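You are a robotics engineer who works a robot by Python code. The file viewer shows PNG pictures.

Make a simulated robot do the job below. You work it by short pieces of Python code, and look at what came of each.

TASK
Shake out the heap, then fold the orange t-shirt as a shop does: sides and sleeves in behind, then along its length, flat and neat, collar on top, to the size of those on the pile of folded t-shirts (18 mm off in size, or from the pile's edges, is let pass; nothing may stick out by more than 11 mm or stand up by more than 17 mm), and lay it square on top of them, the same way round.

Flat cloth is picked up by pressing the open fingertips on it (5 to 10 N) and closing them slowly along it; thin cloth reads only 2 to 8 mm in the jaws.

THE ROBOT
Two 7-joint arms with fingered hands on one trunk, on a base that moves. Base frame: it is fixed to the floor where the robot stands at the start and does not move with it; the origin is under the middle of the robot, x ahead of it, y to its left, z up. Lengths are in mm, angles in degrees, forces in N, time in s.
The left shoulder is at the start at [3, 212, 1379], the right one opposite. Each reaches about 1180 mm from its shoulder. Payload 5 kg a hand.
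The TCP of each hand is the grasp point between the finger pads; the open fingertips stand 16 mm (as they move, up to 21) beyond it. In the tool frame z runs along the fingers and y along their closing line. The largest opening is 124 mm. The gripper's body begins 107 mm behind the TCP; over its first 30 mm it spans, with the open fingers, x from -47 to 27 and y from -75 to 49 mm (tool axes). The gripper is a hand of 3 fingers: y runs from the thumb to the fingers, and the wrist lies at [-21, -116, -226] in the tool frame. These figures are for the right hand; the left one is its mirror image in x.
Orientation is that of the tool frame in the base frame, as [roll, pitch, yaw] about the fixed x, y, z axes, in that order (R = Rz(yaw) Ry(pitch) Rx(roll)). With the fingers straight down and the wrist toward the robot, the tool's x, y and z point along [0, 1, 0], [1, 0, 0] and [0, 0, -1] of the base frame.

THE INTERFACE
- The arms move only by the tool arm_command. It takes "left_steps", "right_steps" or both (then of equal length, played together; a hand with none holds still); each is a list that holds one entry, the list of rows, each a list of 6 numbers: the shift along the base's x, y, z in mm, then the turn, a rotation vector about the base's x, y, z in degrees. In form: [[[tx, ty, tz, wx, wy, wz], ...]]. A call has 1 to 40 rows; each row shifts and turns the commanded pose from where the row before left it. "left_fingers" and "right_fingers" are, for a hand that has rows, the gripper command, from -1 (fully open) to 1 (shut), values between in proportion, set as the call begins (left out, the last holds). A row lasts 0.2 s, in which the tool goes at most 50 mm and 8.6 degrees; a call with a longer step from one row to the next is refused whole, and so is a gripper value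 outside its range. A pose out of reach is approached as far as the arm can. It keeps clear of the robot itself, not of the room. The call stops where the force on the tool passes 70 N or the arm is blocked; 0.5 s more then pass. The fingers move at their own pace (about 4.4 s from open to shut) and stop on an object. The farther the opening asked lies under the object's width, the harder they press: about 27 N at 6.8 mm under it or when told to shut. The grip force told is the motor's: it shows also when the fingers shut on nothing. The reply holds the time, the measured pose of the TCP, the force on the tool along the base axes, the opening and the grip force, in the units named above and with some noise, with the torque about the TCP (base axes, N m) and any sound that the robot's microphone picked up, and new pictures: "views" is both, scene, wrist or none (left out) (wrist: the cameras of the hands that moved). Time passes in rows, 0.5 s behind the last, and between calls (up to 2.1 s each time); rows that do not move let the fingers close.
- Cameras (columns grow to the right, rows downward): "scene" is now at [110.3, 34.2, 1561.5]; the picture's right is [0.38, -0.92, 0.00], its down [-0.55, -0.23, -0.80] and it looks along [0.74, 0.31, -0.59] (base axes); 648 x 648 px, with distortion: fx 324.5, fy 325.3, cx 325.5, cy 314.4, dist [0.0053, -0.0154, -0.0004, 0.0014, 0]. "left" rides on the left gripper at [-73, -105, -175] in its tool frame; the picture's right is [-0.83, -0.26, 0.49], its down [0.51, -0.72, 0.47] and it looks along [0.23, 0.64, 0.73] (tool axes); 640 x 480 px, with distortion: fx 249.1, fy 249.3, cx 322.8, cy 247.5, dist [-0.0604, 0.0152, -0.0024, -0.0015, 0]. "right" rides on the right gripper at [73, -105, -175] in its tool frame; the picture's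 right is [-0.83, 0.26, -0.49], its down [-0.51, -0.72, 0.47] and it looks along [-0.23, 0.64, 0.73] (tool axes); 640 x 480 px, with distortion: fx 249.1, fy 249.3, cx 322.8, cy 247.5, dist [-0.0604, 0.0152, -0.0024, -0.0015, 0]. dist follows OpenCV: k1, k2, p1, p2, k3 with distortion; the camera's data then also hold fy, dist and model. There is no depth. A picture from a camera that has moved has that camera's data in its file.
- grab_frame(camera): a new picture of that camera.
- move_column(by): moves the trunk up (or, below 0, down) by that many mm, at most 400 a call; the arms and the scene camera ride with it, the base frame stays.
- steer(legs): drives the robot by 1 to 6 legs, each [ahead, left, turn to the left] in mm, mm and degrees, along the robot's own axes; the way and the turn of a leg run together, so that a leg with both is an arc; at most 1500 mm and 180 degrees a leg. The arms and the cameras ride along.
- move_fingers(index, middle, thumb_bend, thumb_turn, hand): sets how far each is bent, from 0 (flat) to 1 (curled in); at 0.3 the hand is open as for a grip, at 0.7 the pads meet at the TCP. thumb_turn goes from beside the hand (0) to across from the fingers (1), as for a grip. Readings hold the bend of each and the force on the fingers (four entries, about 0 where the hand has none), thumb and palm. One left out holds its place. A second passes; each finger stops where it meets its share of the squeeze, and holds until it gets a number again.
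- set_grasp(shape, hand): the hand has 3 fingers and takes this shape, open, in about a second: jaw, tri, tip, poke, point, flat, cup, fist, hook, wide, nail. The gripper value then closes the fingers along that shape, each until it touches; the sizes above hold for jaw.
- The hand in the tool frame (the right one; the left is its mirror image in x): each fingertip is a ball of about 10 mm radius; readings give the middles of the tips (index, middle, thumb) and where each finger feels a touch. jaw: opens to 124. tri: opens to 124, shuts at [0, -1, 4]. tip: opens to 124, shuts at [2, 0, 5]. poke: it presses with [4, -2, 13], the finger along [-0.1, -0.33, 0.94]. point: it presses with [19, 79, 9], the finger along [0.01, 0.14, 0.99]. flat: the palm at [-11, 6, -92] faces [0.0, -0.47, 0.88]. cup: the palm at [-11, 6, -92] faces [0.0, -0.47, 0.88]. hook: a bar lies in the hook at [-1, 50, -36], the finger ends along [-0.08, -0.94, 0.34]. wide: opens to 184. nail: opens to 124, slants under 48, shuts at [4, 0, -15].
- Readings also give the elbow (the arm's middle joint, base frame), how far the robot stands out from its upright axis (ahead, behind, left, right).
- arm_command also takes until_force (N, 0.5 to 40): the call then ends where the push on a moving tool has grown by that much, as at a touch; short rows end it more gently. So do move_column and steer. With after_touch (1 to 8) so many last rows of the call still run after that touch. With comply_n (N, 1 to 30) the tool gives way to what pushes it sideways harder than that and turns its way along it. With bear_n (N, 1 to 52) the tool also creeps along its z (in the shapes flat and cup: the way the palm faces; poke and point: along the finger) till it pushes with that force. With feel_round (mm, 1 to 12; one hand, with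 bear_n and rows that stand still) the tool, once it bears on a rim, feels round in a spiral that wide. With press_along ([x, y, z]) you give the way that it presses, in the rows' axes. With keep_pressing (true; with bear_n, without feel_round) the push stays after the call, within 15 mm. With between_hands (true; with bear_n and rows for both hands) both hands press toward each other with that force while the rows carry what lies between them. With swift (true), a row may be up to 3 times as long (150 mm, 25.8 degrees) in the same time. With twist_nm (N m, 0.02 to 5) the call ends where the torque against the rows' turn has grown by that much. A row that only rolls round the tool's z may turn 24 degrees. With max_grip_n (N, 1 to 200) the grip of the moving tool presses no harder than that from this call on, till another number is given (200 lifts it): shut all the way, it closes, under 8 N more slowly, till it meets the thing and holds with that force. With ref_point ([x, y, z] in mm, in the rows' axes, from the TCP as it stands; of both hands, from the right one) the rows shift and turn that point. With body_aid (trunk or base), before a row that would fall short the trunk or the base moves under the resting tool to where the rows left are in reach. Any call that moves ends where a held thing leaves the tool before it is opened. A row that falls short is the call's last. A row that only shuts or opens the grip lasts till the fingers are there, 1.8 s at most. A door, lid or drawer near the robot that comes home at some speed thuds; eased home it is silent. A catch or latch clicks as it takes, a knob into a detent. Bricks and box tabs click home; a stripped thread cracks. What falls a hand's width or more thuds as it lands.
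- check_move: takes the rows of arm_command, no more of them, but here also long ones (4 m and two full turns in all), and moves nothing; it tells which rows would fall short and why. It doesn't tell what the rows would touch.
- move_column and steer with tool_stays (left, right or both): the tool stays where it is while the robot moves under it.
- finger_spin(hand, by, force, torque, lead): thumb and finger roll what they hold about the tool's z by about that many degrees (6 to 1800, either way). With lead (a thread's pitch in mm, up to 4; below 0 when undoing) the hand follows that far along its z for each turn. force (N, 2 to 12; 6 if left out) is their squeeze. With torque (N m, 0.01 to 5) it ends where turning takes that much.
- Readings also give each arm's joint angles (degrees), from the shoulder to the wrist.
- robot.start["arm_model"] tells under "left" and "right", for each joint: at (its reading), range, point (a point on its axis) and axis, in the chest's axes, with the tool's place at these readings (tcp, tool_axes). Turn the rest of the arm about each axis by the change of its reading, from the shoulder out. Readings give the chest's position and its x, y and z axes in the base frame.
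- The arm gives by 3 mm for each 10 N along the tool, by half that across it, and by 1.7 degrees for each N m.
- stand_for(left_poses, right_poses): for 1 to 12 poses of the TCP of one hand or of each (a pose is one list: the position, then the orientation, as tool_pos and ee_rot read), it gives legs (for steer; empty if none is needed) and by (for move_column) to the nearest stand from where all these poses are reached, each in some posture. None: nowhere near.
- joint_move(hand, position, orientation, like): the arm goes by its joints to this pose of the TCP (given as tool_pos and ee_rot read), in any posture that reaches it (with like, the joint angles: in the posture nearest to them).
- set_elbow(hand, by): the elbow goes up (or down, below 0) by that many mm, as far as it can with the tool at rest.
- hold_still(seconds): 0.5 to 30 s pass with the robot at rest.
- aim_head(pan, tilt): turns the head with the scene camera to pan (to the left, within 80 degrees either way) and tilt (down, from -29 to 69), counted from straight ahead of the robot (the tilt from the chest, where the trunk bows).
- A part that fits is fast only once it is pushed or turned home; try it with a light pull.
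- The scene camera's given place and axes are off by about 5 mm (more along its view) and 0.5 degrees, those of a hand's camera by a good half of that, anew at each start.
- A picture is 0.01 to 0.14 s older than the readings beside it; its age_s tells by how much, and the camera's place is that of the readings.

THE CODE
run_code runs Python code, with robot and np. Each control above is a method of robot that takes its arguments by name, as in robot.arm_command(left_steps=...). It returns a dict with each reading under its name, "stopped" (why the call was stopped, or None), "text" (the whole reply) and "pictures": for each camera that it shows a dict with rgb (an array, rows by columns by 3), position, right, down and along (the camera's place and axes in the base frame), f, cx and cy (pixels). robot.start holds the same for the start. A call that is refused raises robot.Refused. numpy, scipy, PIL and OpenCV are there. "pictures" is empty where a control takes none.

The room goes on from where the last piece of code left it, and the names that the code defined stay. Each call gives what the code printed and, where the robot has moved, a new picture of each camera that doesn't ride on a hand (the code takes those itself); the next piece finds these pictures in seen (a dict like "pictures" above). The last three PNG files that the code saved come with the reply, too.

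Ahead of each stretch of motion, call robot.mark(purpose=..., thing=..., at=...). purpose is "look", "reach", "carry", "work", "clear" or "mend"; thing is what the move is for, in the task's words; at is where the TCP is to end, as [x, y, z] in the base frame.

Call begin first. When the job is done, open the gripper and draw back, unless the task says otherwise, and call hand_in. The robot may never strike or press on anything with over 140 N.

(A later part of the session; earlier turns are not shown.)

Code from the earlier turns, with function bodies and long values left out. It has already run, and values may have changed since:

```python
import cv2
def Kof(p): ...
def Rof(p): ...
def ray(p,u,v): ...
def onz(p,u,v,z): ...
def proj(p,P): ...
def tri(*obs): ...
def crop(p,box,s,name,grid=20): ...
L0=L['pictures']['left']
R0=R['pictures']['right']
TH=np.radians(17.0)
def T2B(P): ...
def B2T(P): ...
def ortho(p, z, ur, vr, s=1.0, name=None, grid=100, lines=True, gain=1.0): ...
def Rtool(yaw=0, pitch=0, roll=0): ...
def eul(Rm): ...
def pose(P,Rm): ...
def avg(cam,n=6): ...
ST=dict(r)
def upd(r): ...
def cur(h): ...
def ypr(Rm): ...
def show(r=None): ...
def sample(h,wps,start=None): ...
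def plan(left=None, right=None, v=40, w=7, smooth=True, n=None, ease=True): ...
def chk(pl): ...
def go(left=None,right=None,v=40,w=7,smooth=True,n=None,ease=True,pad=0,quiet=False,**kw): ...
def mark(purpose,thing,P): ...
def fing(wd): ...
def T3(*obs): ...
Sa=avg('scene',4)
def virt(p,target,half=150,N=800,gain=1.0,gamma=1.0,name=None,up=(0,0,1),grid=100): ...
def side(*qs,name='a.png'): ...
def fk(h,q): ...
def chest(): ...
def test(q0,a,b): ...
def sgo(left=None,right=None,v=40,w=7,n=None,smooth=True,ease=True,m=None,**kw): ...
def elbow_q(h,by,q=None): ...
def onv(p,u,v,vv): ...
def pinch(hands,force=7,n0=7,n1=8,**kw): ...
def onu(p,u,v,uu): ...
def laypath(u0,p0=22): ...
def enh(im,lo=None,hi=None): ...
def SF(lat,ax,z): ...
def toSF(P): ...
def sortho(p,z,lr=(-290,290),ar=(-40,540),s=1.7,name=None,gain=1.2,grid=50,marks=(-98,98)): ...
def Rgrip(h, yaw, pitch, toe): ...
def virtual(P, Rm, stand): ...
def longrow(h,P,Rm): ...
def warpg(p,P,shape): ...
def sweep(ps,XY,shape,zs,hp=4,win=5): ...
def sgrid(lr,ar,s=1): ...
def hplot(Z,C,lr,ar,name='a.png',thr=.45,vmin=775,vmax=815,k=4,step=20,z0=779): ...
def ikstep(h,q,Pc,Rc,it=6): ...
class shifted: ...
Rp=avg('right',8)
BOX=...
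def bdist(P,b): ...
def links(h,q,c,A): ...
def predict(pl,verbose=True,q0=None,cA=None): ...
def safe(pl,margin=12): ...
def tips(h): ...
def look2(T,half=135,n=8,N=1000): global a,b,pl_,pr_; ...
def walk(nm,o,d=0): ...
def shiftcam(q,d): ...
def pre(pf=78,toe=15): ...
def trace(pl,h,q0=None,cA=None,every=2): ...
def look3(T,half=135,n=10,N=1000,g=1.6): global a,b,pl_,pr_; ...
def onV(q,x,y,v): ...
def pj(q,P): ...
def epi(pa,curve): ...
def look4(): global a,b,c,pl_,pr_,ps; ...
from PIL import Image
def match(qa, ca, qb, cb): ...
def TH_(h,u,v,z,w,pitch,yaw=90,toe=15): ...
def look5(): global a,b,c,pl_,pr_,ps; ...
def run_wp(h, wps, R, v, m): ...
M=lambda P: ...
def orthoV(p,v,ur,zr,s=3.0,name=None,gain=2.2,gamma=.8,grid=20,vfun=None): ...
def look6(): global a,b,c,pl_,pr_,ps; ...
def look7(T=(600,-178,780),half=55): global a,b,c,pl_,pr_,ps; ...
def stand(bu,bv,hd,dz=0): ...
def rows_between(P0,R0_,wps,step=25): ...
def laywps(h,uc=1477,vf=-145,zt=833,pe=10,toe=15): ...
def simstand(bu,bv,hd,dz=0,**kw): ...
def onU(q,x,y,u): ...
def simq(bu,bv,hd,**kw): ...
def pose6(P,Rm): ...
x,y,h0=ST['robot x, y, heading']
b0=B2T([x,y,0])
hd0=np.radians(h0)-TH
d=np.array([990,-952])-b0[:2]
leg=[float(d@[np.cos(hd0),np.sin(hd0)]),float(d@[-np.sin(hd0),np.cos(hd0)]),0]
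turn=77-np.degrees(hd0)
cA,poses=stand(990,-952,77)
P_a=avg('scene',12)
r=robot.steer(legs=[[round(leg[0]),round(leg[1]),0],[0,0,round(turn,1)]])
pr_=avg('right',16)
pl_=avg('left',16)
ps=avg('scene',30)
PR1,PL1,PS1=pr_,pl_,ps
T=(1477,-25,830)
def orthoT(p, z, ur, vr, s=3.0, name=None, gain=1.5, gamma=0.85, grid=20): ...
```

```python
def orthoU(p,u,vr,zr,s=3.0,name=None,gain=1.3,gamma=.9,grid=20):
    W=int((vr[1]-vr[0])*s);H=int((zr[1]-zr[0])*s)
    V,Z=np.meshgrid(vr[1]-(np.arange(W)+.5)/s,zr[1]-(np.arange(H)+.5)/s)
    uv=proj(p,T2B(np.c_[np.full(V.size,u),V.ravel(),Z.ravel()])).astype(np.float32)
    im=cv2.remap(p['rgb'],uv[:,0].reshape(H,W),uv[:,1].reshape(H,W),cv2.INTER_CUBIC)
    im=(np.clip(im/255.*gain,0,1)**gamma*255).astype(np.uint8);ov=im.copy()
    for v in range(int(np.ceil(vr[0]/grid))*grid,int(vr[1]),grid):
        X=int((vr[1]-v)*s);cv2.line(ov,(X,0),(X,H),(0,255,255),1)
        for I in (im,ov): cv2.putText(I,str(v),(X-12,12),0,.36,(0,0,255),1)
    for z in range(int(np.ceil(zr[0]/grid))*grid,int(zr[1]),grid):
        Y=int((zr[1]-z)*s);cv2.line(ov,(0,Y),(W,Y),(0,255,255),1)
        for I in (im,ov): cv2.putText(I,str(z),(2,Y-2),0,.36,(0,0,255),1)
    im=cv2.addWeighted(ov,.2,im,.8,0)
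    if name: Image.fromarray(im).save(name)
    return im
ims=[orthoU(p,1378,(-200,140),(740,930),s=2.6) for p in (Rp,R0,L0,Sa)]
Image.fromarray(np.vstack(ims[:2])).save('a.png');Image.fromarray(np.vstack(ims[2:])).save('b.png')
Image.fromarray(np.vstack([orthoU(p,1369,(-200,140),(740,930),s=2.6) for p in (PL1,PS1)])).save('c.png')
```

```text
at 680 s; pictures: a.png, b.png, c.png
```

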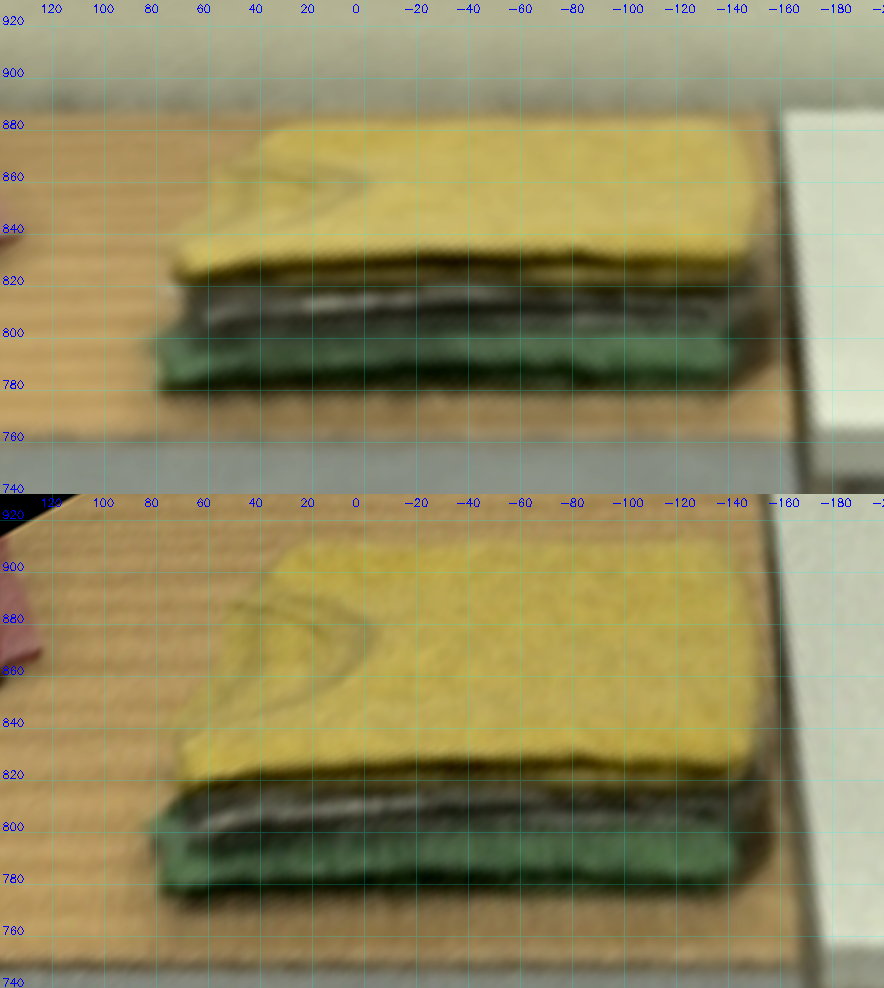

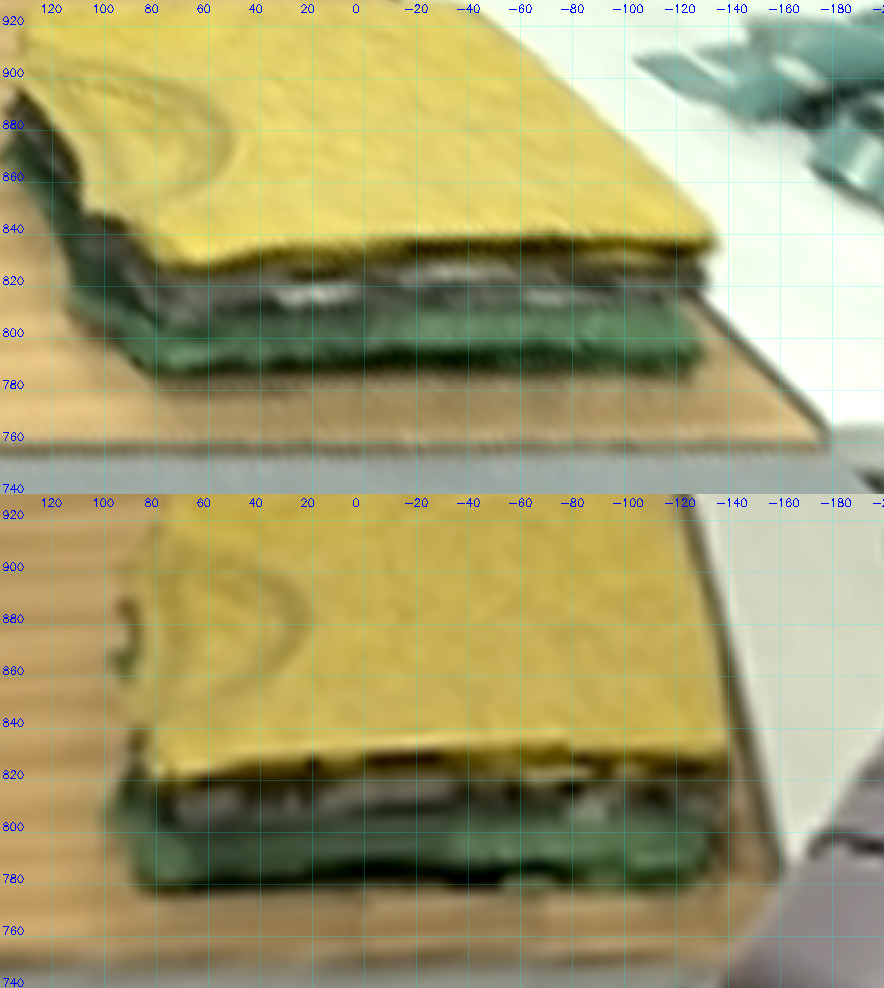

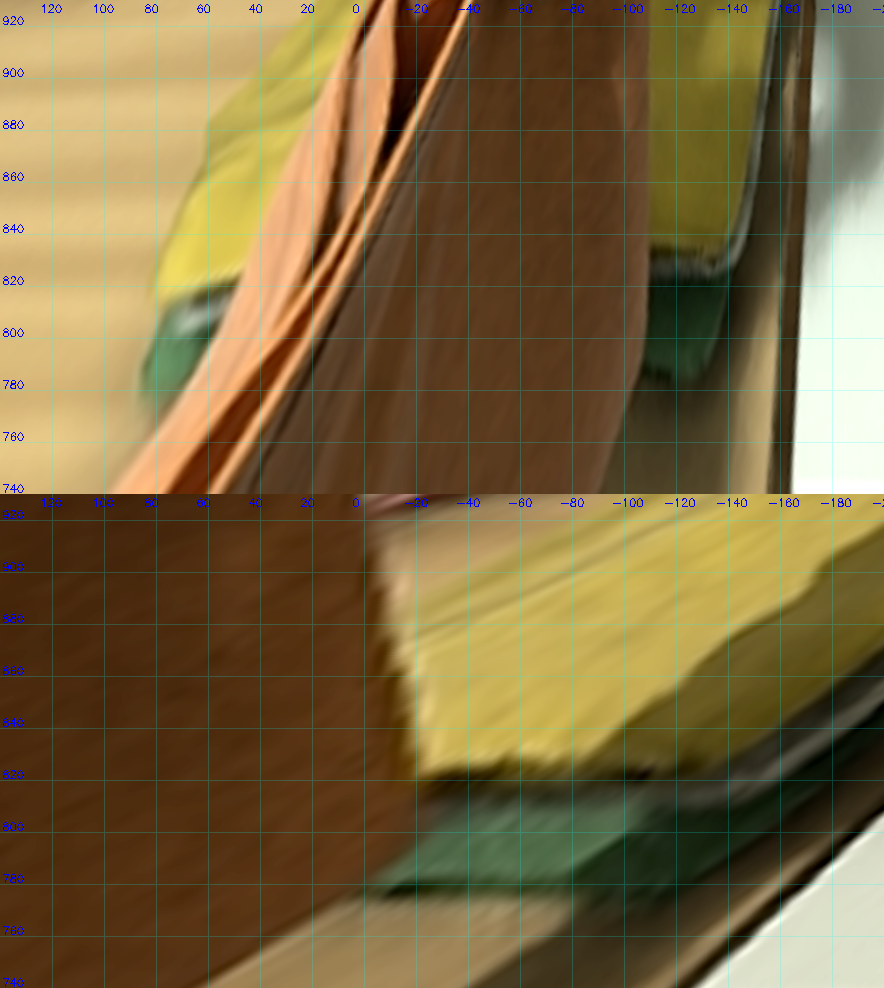

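```python
BOX['pile']=((1366,-150,780),(1566,100,838))
WL=[((1387,-134,1069),Rgrip('left',90,8,15))];WR=[((1541,-134,1072),Rgrip('right',90,8,15))]
pl=plan(WL,WR,v=26,w=3)
print(len(pl['left_steps'][0]),safe(pl))
trace(pl,'right',every=3);trace(pl,'left',every=3)
print([B2T(onz(PS1,x,y,z)).round() for x,y,z in [(468,438,805),(583,286,1040),(537,530,815)]])
```

```text
left clear (167, 'table', 2) err 0.0 elbow [ 953. -355. 1010.] q [ 113.   -1.  -49.   81.   24. -100.   69.]
right clear (13, 'lid', 4) err 0.0 elbow [1608. -632.  999.] q [105.  43. -29.  78.  70. -83.  10.]
11 True
r 0 [106.  31. -39.  95.  48. -88.  46.] el [1535. -555.  981.] wr [1356. -257. 1257.] 0.0
r 3 [105.  36. -36.  92.  55. -85.  36.] el [1567. -586.  982.] wr [1440. -265. 1259.] 0.0
r 6 [105.  40. -32.  87.  62. -83.  24.] el [1591. -613.  987.] wr [1527. -272. 1263.] 0.0
r 9 [105.  43. -30.  80.  69. -83.  12.] el [1606. -630.  997.] wr [1609. -277. 1265.] 0.0
r 10 [105.  43. -29.  78.  70. -83.  10.] el [1608. -632.  999.] wr [1621. -278. 1266.] 0.0
l 0 [100.  12. -26.  92.  31. -98.  38.] el [ 823. -358.  922.] wr [1055. -182. 1256.] 0.0
l 3 [ 102.    7.  -31.   91.   24. -100.   45.] el [ 873. -359.  931.] wr [1134. -213. 1258.] 0.0
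l 6 [ 106.    3.  -40.   88.   23. -100.   57.] el [ 908. -355.  963.] wr [1217. -245. 1260.] 0.0
l 9 [ 112.   -1.  -48.   82.   23. -100.   67.] el [ 947. -355. 1004.] wr [1297. -274. 1263.] 0.0
l 10 [ 113.   -1.  -49.   81.   24. -100.   69.] el [ 953. -355. 1010.] wr [1308. -278. 1263.] 0.0
[array([1513., -495.,  805.]), array([1752., -500., 1040.]), array([1449., -645.,  815.])]
at 680 s; pictures: scene
```

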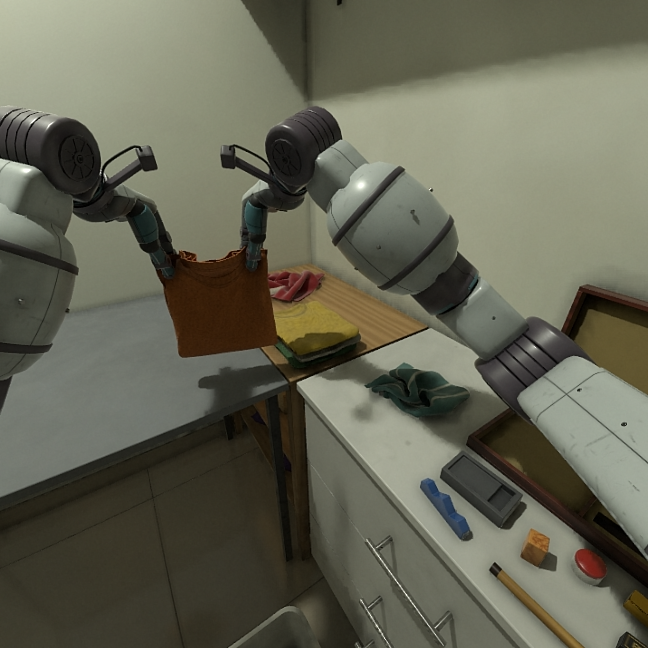

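```python
r=sgo(WL,WR,v=20,w=2.5,pad=2,m=('carry','folded orange t-shirt over the pile',WR[-1][0]))
pr_=avg('right',16);pl_=avg('left',16);ps=avg('scene',30)
PR2,PL2,PS2=pr_,pl_,ps
T=(1465,-130,880)
a=virt(pr_,T,half=170,N=900,gain=2.0,gamma=.8,name='a.png',up=(0,1,0))
b=virt(pl_,T,half=170,N=900,gain=2.0,gamma=.8,name='b.png',up=(0,1,0))
c=virt(ps,(1465,-120,950),half=200,N=900,gain=1.8,gamma=.85,name='c.png')
```

```text
left clear (167, 'table', 2) err 0.0 elbow [ 953. -355. 1010.] q [ 113.   -1.  -49.   81.   24. -100.   69.]
right clear (13, 'lid', 4) err 0.0 elbow [1608. -632.  999.] q [105.  43. -29.  78.  70. -83.  10.]
stopped: None
left P [1386.7 -134.1 1069.3] ypr [ 89.9   8.  -15.1] F [ 1.2  0.1 -0.8] w 0.0 g 11.7 elbow [ 928. -343. 1043.] q [117.   2. -56.  82.  31. -97.  74.]
right P [1541.  -134.3 1072.9] ypr [89.8  8.1 15. ] F [-0.5 -0.   0.2] w 0.0 g 5.8 elbow [1606. -631.  997.] q [105.  43. -29.  79.  69. -84.  10.]
t 683.8 base [ 992. -946.] 76.8 out [970.0, 300.0, 290.0, 620.0] chest [1012. -868. 1107.]
at 684 s; pictures: scene, a.png, b.png, c.png
```

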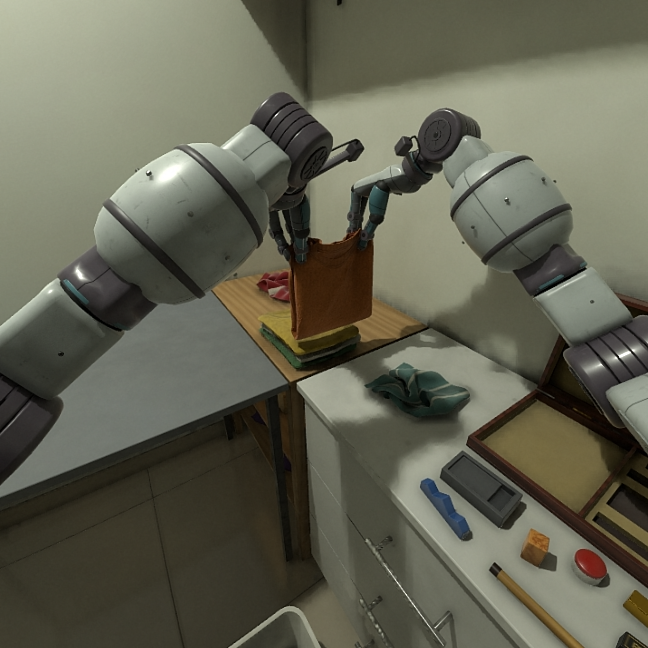

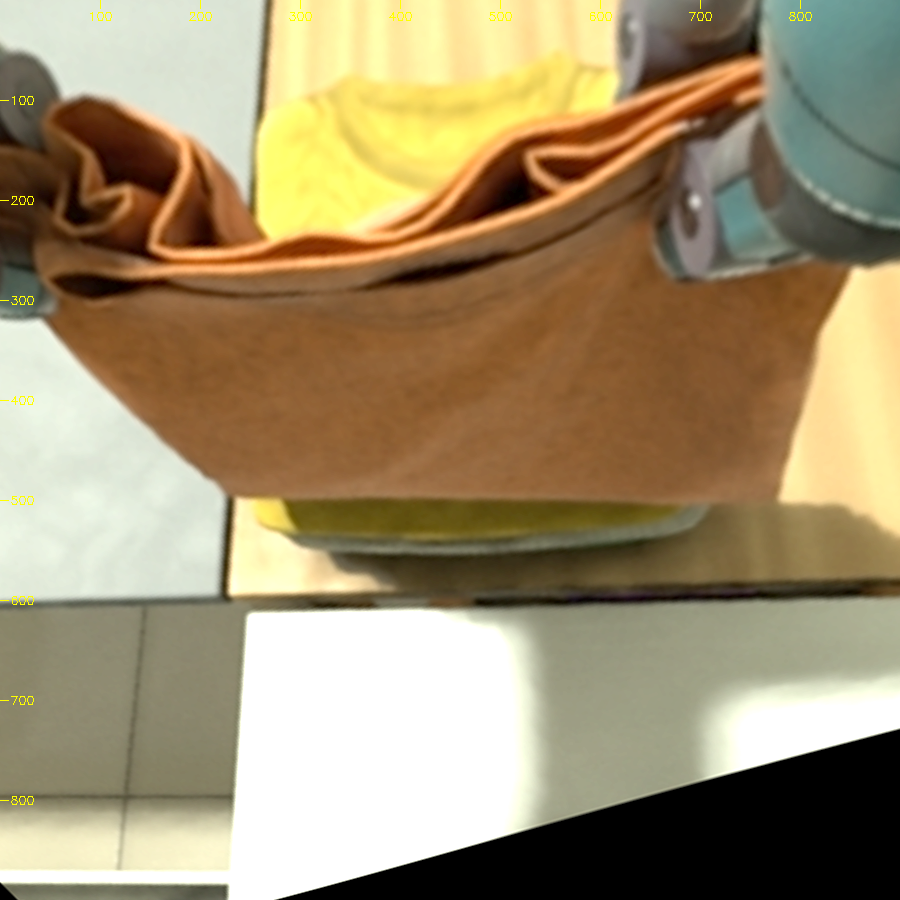

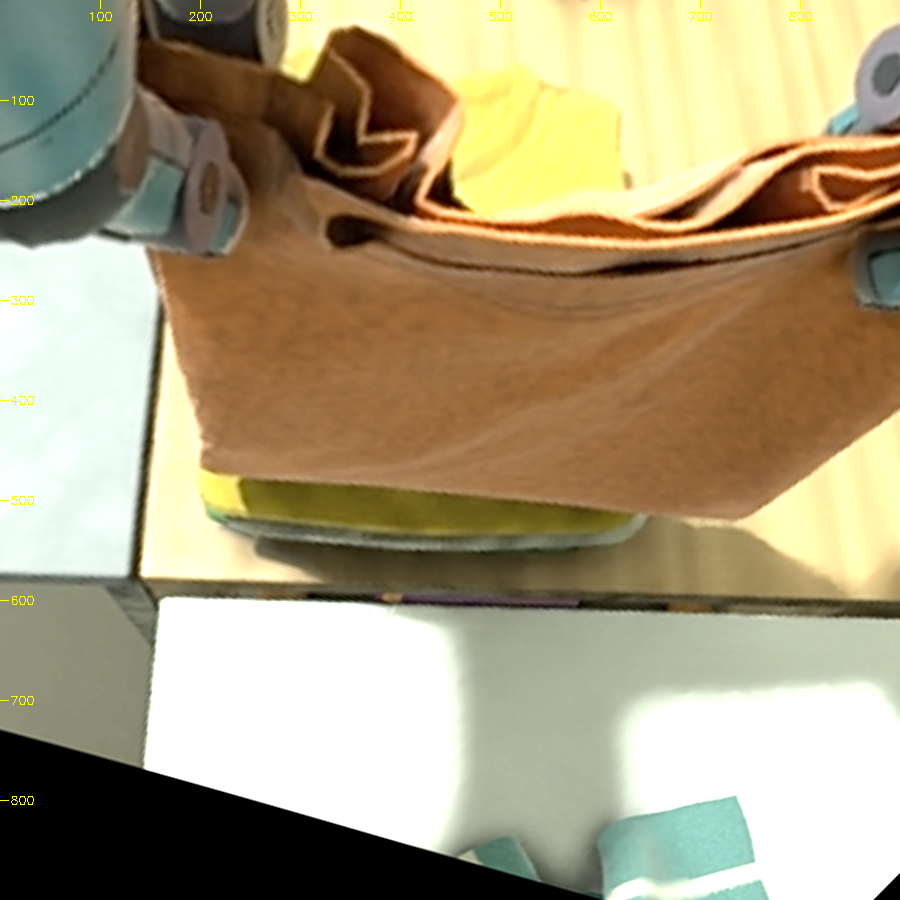

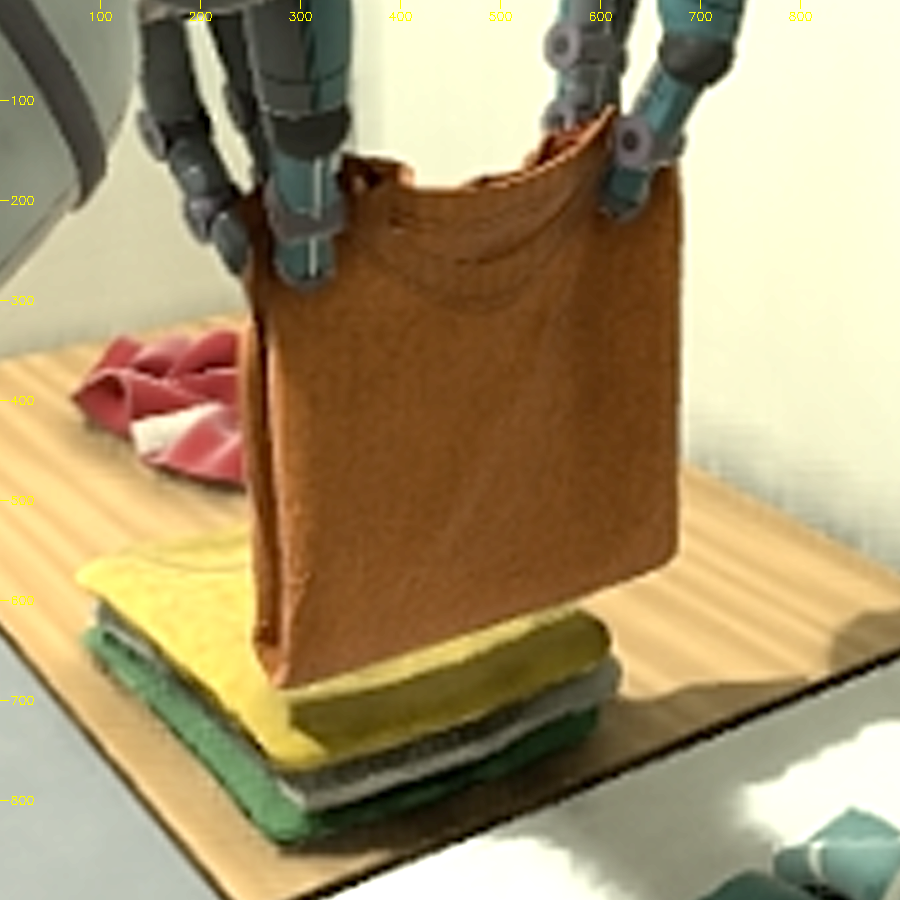

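```python
for s in (0,2,3,4):
    A_=shiftcam(a,(-s,0,0));B_=shiftcam(b,(s,0,0));print('shift',s)
    for nm,pa,pb in [('side table corner',(232,597),(143,577)),('chest corner',(246,613),(160,598)),('pile R collar tip',(557,52),(520,65)),('packet BL',(232,497),(205,470)),('packet BR',(778,500),(748,518))]:
        print('  ',nm,T3((A_,*pa),(B_,*pb)))
print('3 views');print(T3((a,232,497),(b,205,470),(c,285,687)),T3((a,778,500),(b,748,518),(c,678,555)))
Image.fromarray(np.hstack([orthoT(p,830,(1330,1630),(-190,130),s=2.4,gain=1.2) for p in (pl_,pr_)])).save('a.png')
orthoT(ps,830,(1330,1630),(-190,130),s=3,gain=1.3,name='b.png')
orthoV(ps,-142,(1330,1610),(800,1120),s=3,name='c.png',gain=1.8);
```

```text
shift 0
   side table corner (array([1339. , -155.6,  757.1]), [0.9, 0.9])
   chest corner (array([1348. , -165.2,  760.5]), [0.2, 0.2])
   pile R collar tip (array([1511. ,  108.1,  816.2]), [1.3, 1.3])
   packet BL (array([1373.6, -137.5,  861.4]), [1.3, 1.3])
   packet BR (array([1583.6, -151.6,  874.5]), [1.5, 1.5])
shift 2
   side table corner (array([1343.9, -159.9,  776.1]), [0.9, 0.9])
   chest corner (array([1352.6, -169. ,  779.4]), [0.2, 0.2])
   pile R collar tip (array([1509.2,   93.5,  832.8]), [1.2, 1.2])
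   packet BL (array([1377.1, -142.5,  876.3]), [1.2, 1.2])
   packet BR (array([1578.9, -155.9,  888.7]), [1.4, 1.4])
shift 3
   side table corner (array([1346.4, -162. ,  785.7]), [0.9, 0.9])
   chest corner (array([1354.8, -171. ,  788.8]), [0.2, 0.2])
   pile R collar tip (array([1508.2,   86.3,  841.1]), [1.2, 1.2])
   packet BL (array([1378.9, -145. ,  883.8]), [1.2, 1.2])
   packet BR (array([1576.6, -158.2,  895.9]), [1.4, 1.4])
shift 4
   side table corner (array([1348.8, -164.1,  795.2]), [0.8, 0.8])
   chest corner (array([1357. , -172.9,  798.2]), [0.2, 0.2])
   pile R collar tip (array([1507.4,   79. ,  849.4]), [1.2, 1.2])
   packet BL (array([1380.6, -147.4,  891.2]), [1.1, 1.1])
   packet BR (array([1574.3, -160.4,  903. ]), [1.3, 1.3])
3 views
(array([1373. , -137.4,  865.8]), [3.4, 1.0, 4.2]) (array([1581.4, -150.9,  876.7]), [3.3, 1.3, 4.1])
at 684 s; pictures: a.png, b.png, c.png
```

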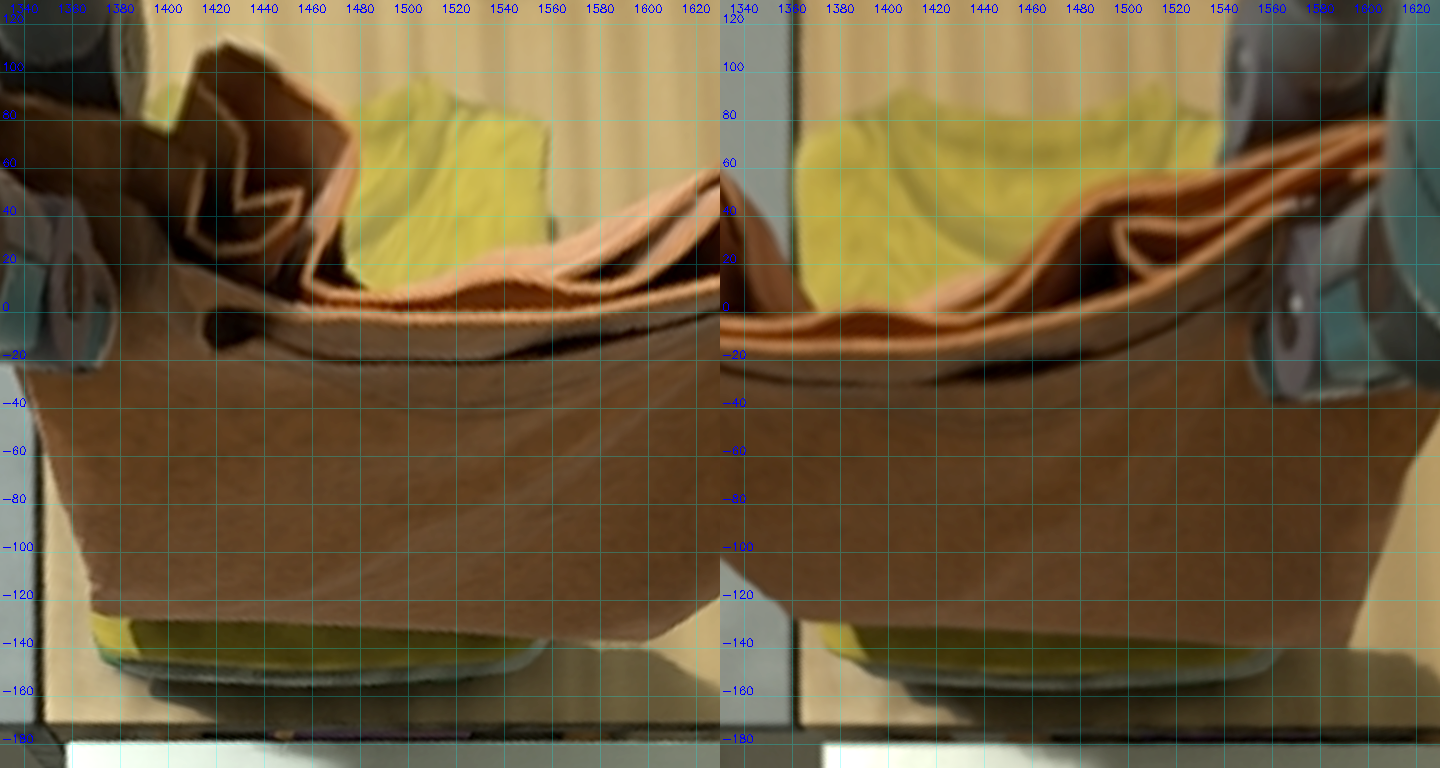

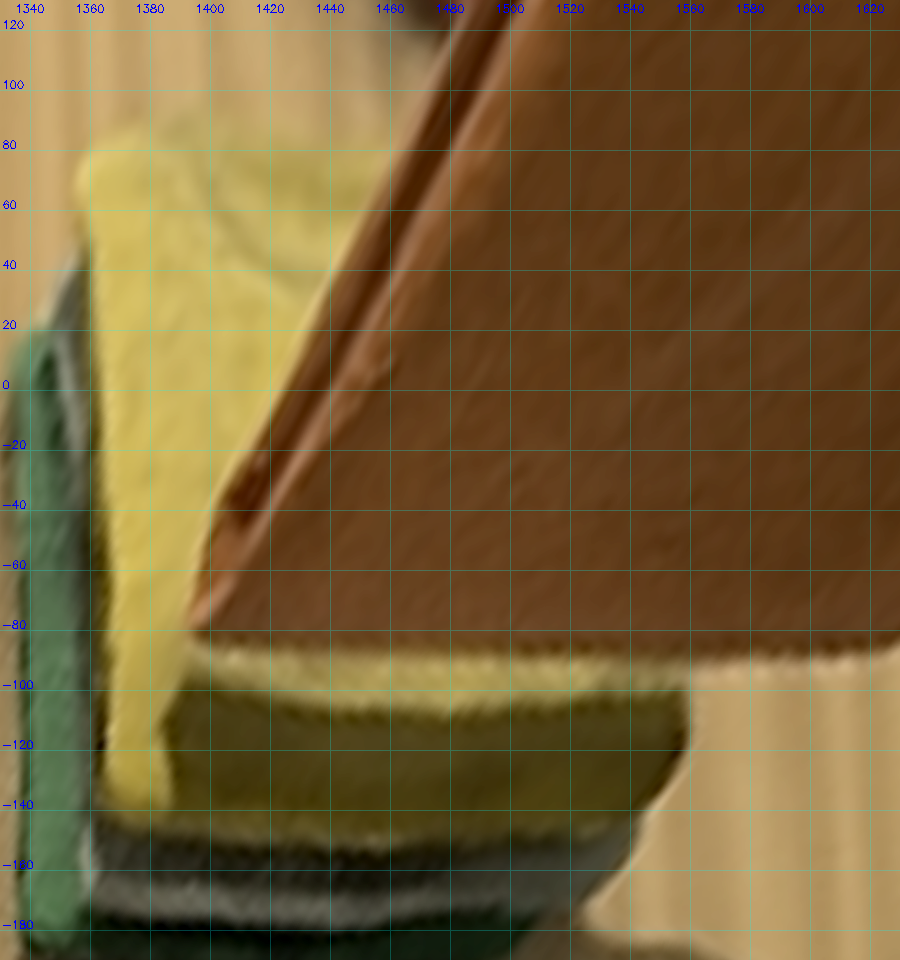

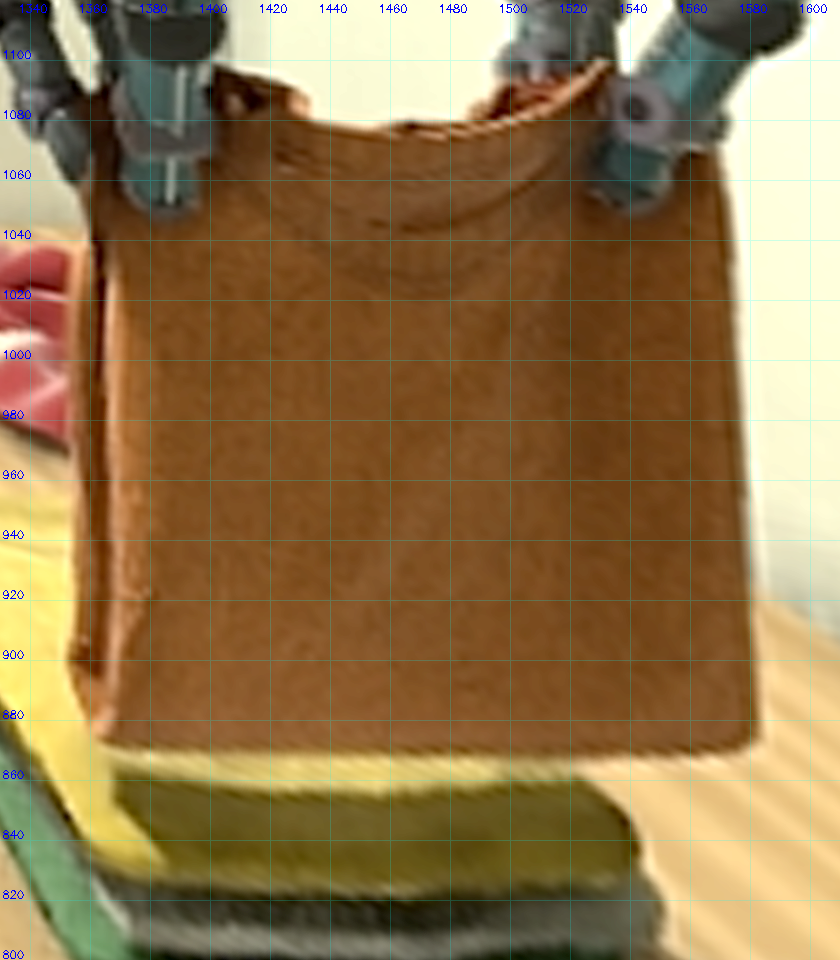

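```python
PRs=shiftcam(pr_,(-2,0,0));PLs=shiftcam(pl_,(2,0,0))
a=virt(PRs,(1415,-120,1085),half=55,N=900,gain=2.0,gamma=.8,name='a.png',up=(0,1,0))
b=virt(PLs,(1415,-120,1085),half=55,N=900,gain=2.0,gamma=.8,name='b.png',up=(0,1,0))
c=virt(ps,(1410,-125,1070),half=70,N=900,gain=2.2,gamma=.8,name='c.png')
```

```text
at 684 s; pictures: a.png, b.png, c.png
```

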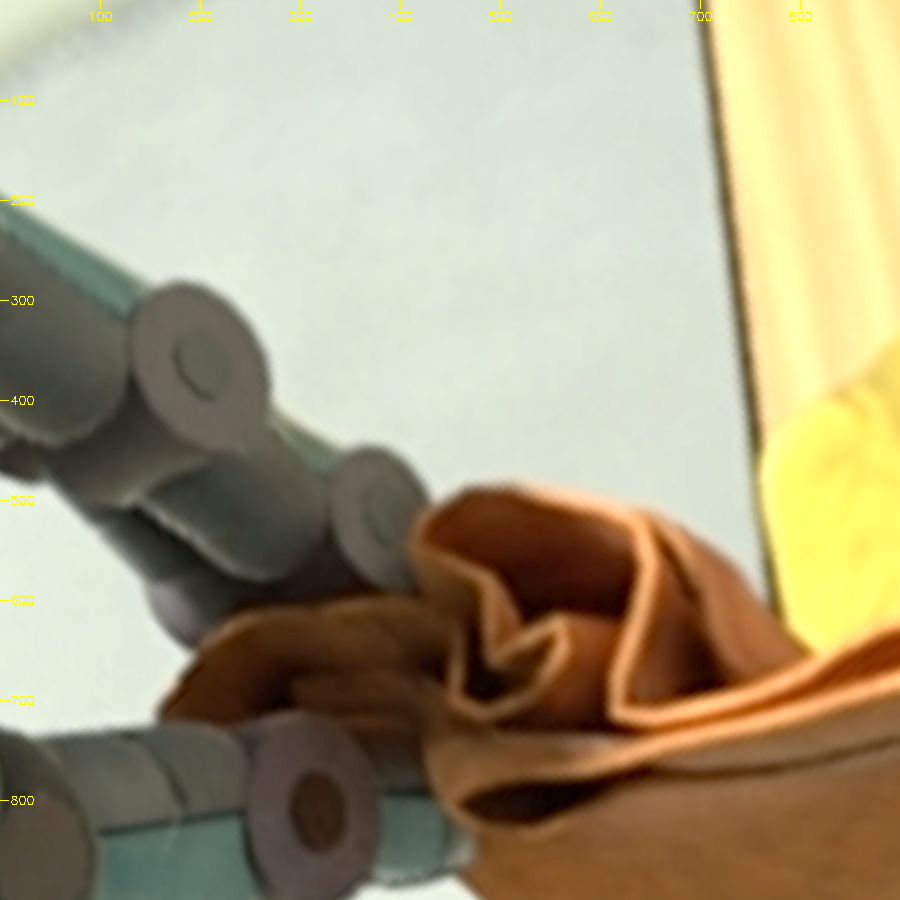

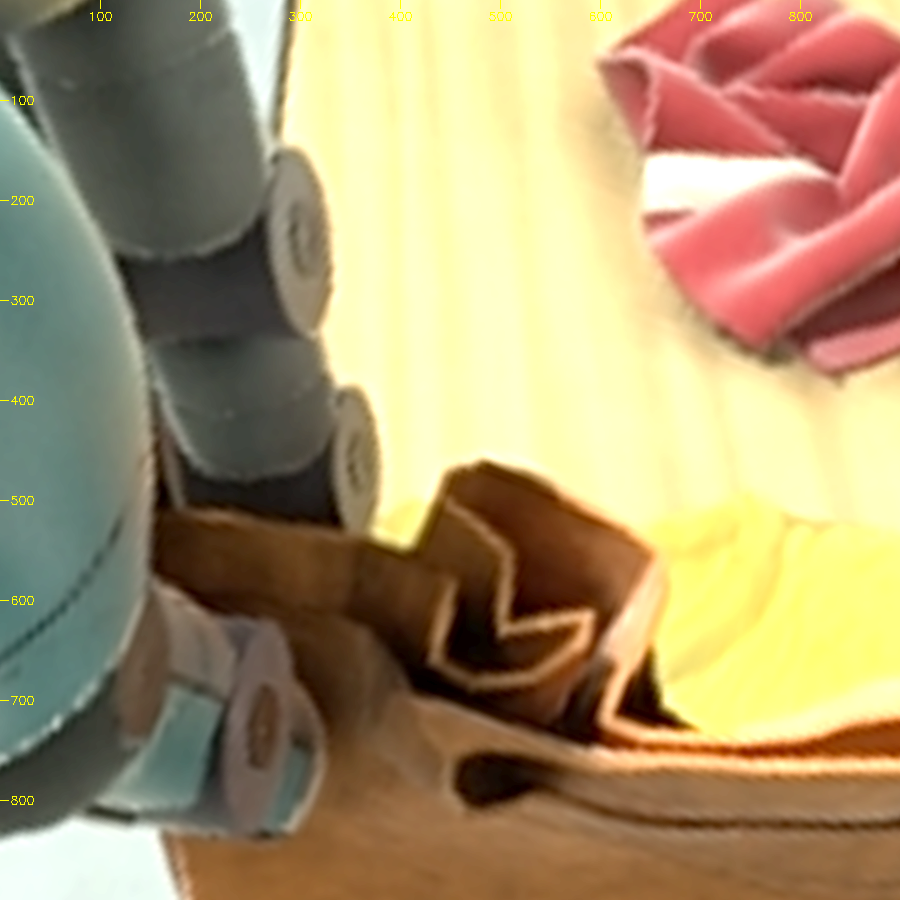

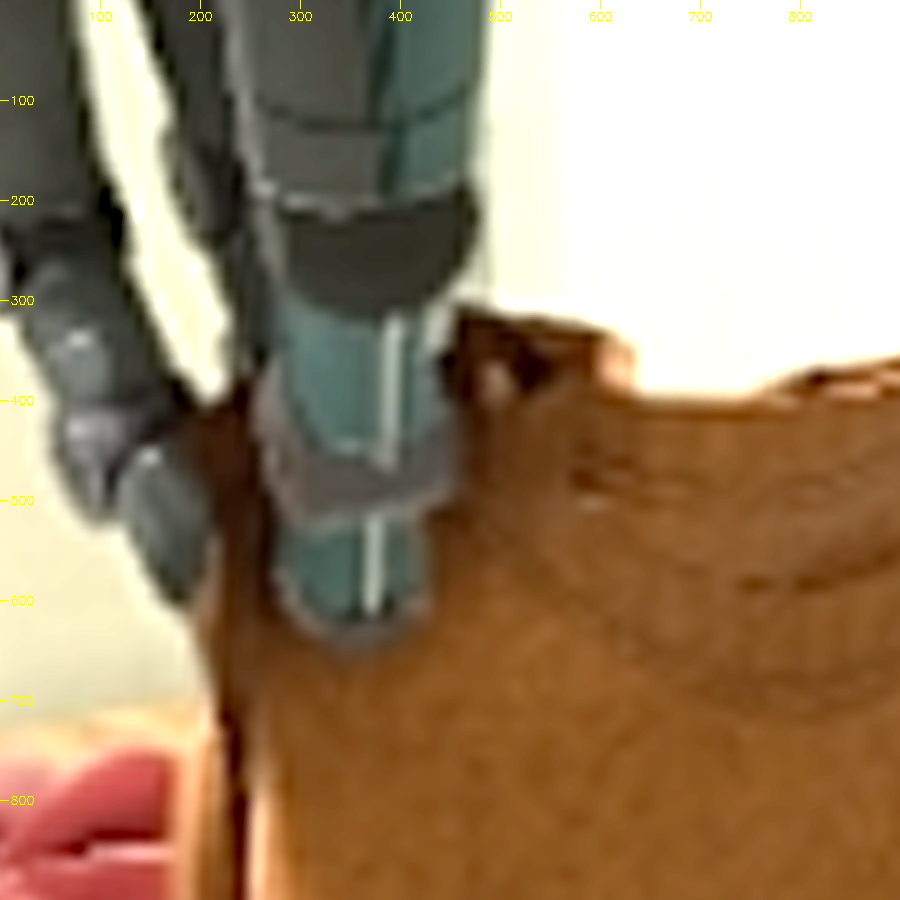

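```python
def LW(path):
    L=[((1381.5,-146+d-dv/2,834+h),Rgrip('left',90,p,15)) for d,h,dv,p in path]
    R=[((1536.5,-146+d+dv/2,834+h),Rgrip('right',90,p,15)) for d,h,dv,p in path]
    return L,R
P1=[(15,215,4,8),(18,199,5,8),(38,180,4,7),(60,160,3,6),(87,135,2,5),(117,105,1,4)]
P2=[(146,75,0,3),(170,50,0,2),(187,32,0,2)]
L_,R_=LW(P1+P2);pl=plan(L_,R_,v=16,w=3);print(safe(pl));trace(pl,'right',every=4);trace(pl,'left',every=4)
```

```text
left clear (89, 'pile', 10) err 0.0 elbow [ 967. -362.  999.] q [112.  -3. -58.  46.  32. -69.  61.]
right clear (12, 'lid', 4) err 0.0 elbow [1474. -499. 1020.] q [113.  21. -36.  30.  64. -66. -14.]
True
r 0 [105.  43. -29.  79.  69. -83.  10.] el [1606. -632.  994.] wr [1618. -278. 1261.] 0.0
r 4 [102.  41. -30.  76.  68. -80.   8.] el [1596. -625.  976.] wr [1615. -251. 1213.] 0.0
r 8 [104.  37. -32.  67.  66. -77.   4.] el [1571. -594.  977.] wr [1615. -201. 1177.] 0.0
r 12 [106.  32. -34.  56.  65. -74.  -1.] el [1542. -562.  981.] wr [1615. -154. 1138.] 0.0
r 16 [109.  26. -36.  42.  64. -70.  -8.] el [1504. -524.  999.] wr [1615. -107. 1098.] 0.0
r 19 [113.  21. -36.  30.  64. -66. -14.] el [1474. -499. 1020.] wr [1615.  -82. 1074.] 0.0
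l 0 [117.   2. -56.  82.  31. -97.  74.] el [ 926. -343. 1040.] wr [1305. -279. 1259.] 0.0
l 4 [114.   3. -58.  81.  30. -94.  74.] el [ 917. -345. 1014.] wr [1302. -256. 1213.] 0.0
l 8 [113.   3. -58.  73.  30. -87.  71.] el [ 921. -348. 1004.] wr [1302. -204. 1177.] 0.0
l 12 [112.   2. -58.  64.  30. -81.  68.] el [ 931. -352.  997.] wr [1302. -155. 1138.] 0.0
l 16 [112.  -1. -58.  53.  31. -73.  64.] el [ 951. -358.  997.] wr [1302. -107. 1098.] 0.0
l 19 [112.  -3. -58.  46.  32. -69.  61.] el [ 967. -362.  999.] wr [1302.  -83. 1074.] 0.0
at 684 s; pictures: scene
```

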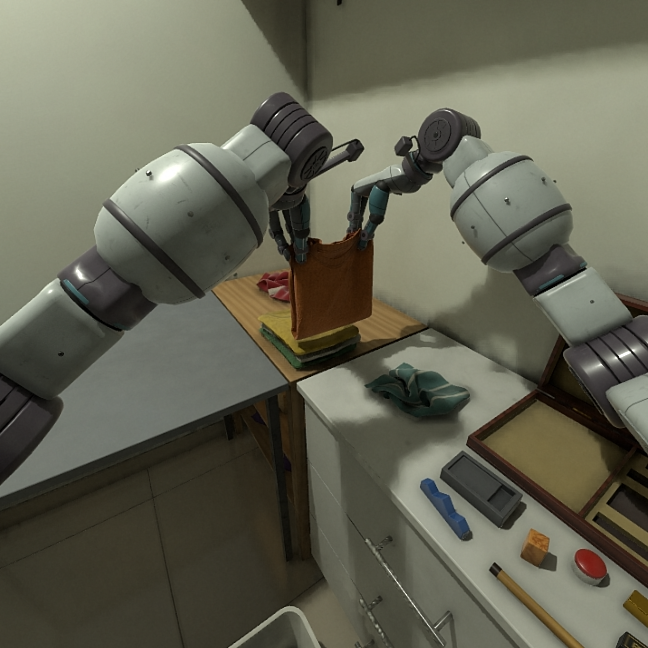

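```python
L_,R_=LW(P1)
r=sgo(L_,R_,v=14,w=3,m=('carry','folded orange t-shirt onto the pile',LW(P2)[1][-1][0]))
def lookP(zs=840,n=12,ur=(1330,1610),vr=(-190,130)):
    global pr_,pl_,ps,PRs,PLs,c
    pr_=avg('right',n);pl_=avg('left',n);ps=avg('scene',30)
    PRs=shiftcam(pr_,(-2,0,0));PLs=shiftcam(pl_,(2,0,0))
    orthoT(PRs,zs,ur,vr,s=3,gain=1.5,name='a.png');orthoT(PLs,zs,ur,vr,s=3,gain=1.5,name='b.png')
    c=virt(ps,(1465,-60,860),half=160,N=900,gain=1.8,gamma=.85,name='c.png')
lookP(836)
```

```text
left clear (161, 'pile', 10) err 0.0 elbow [ 930. -351.  998.] q [112.   2. -58.  65.  30. -81.  68.]
right clear (12, 'lid', 4) err 0.0 elbow [1546. -566.  981.] q [106.  33. -34.  58.  65. -74.  -0.]
stopped: None
left P [1381.7  -29.6  938.8] ypr [ 90.2   3.9 -14.9] F [ 1.1  0.4 -0.7] w 0.0 g 11.8 elbow [ 932. -352.  996.] q [112.   1. -57.  65.  30. -82.  68.]
right P [1536.8  -29.   938. ] ypr [90.1  4.  15. ] F [-0.4 -0.1  0.5] w 0.0 g 5.3 elbow [1546. -566.  980.] q [106.  33. -34.  58.  65. -74.  -0.]
t 687.9 base [ 992. -946.] 76.8 out [1080.0, 300.0, 290.0, 550.0] chest [1012. -868. 1107.]
at 692 s; pictures: scene, a.png, b.png, c.png
```

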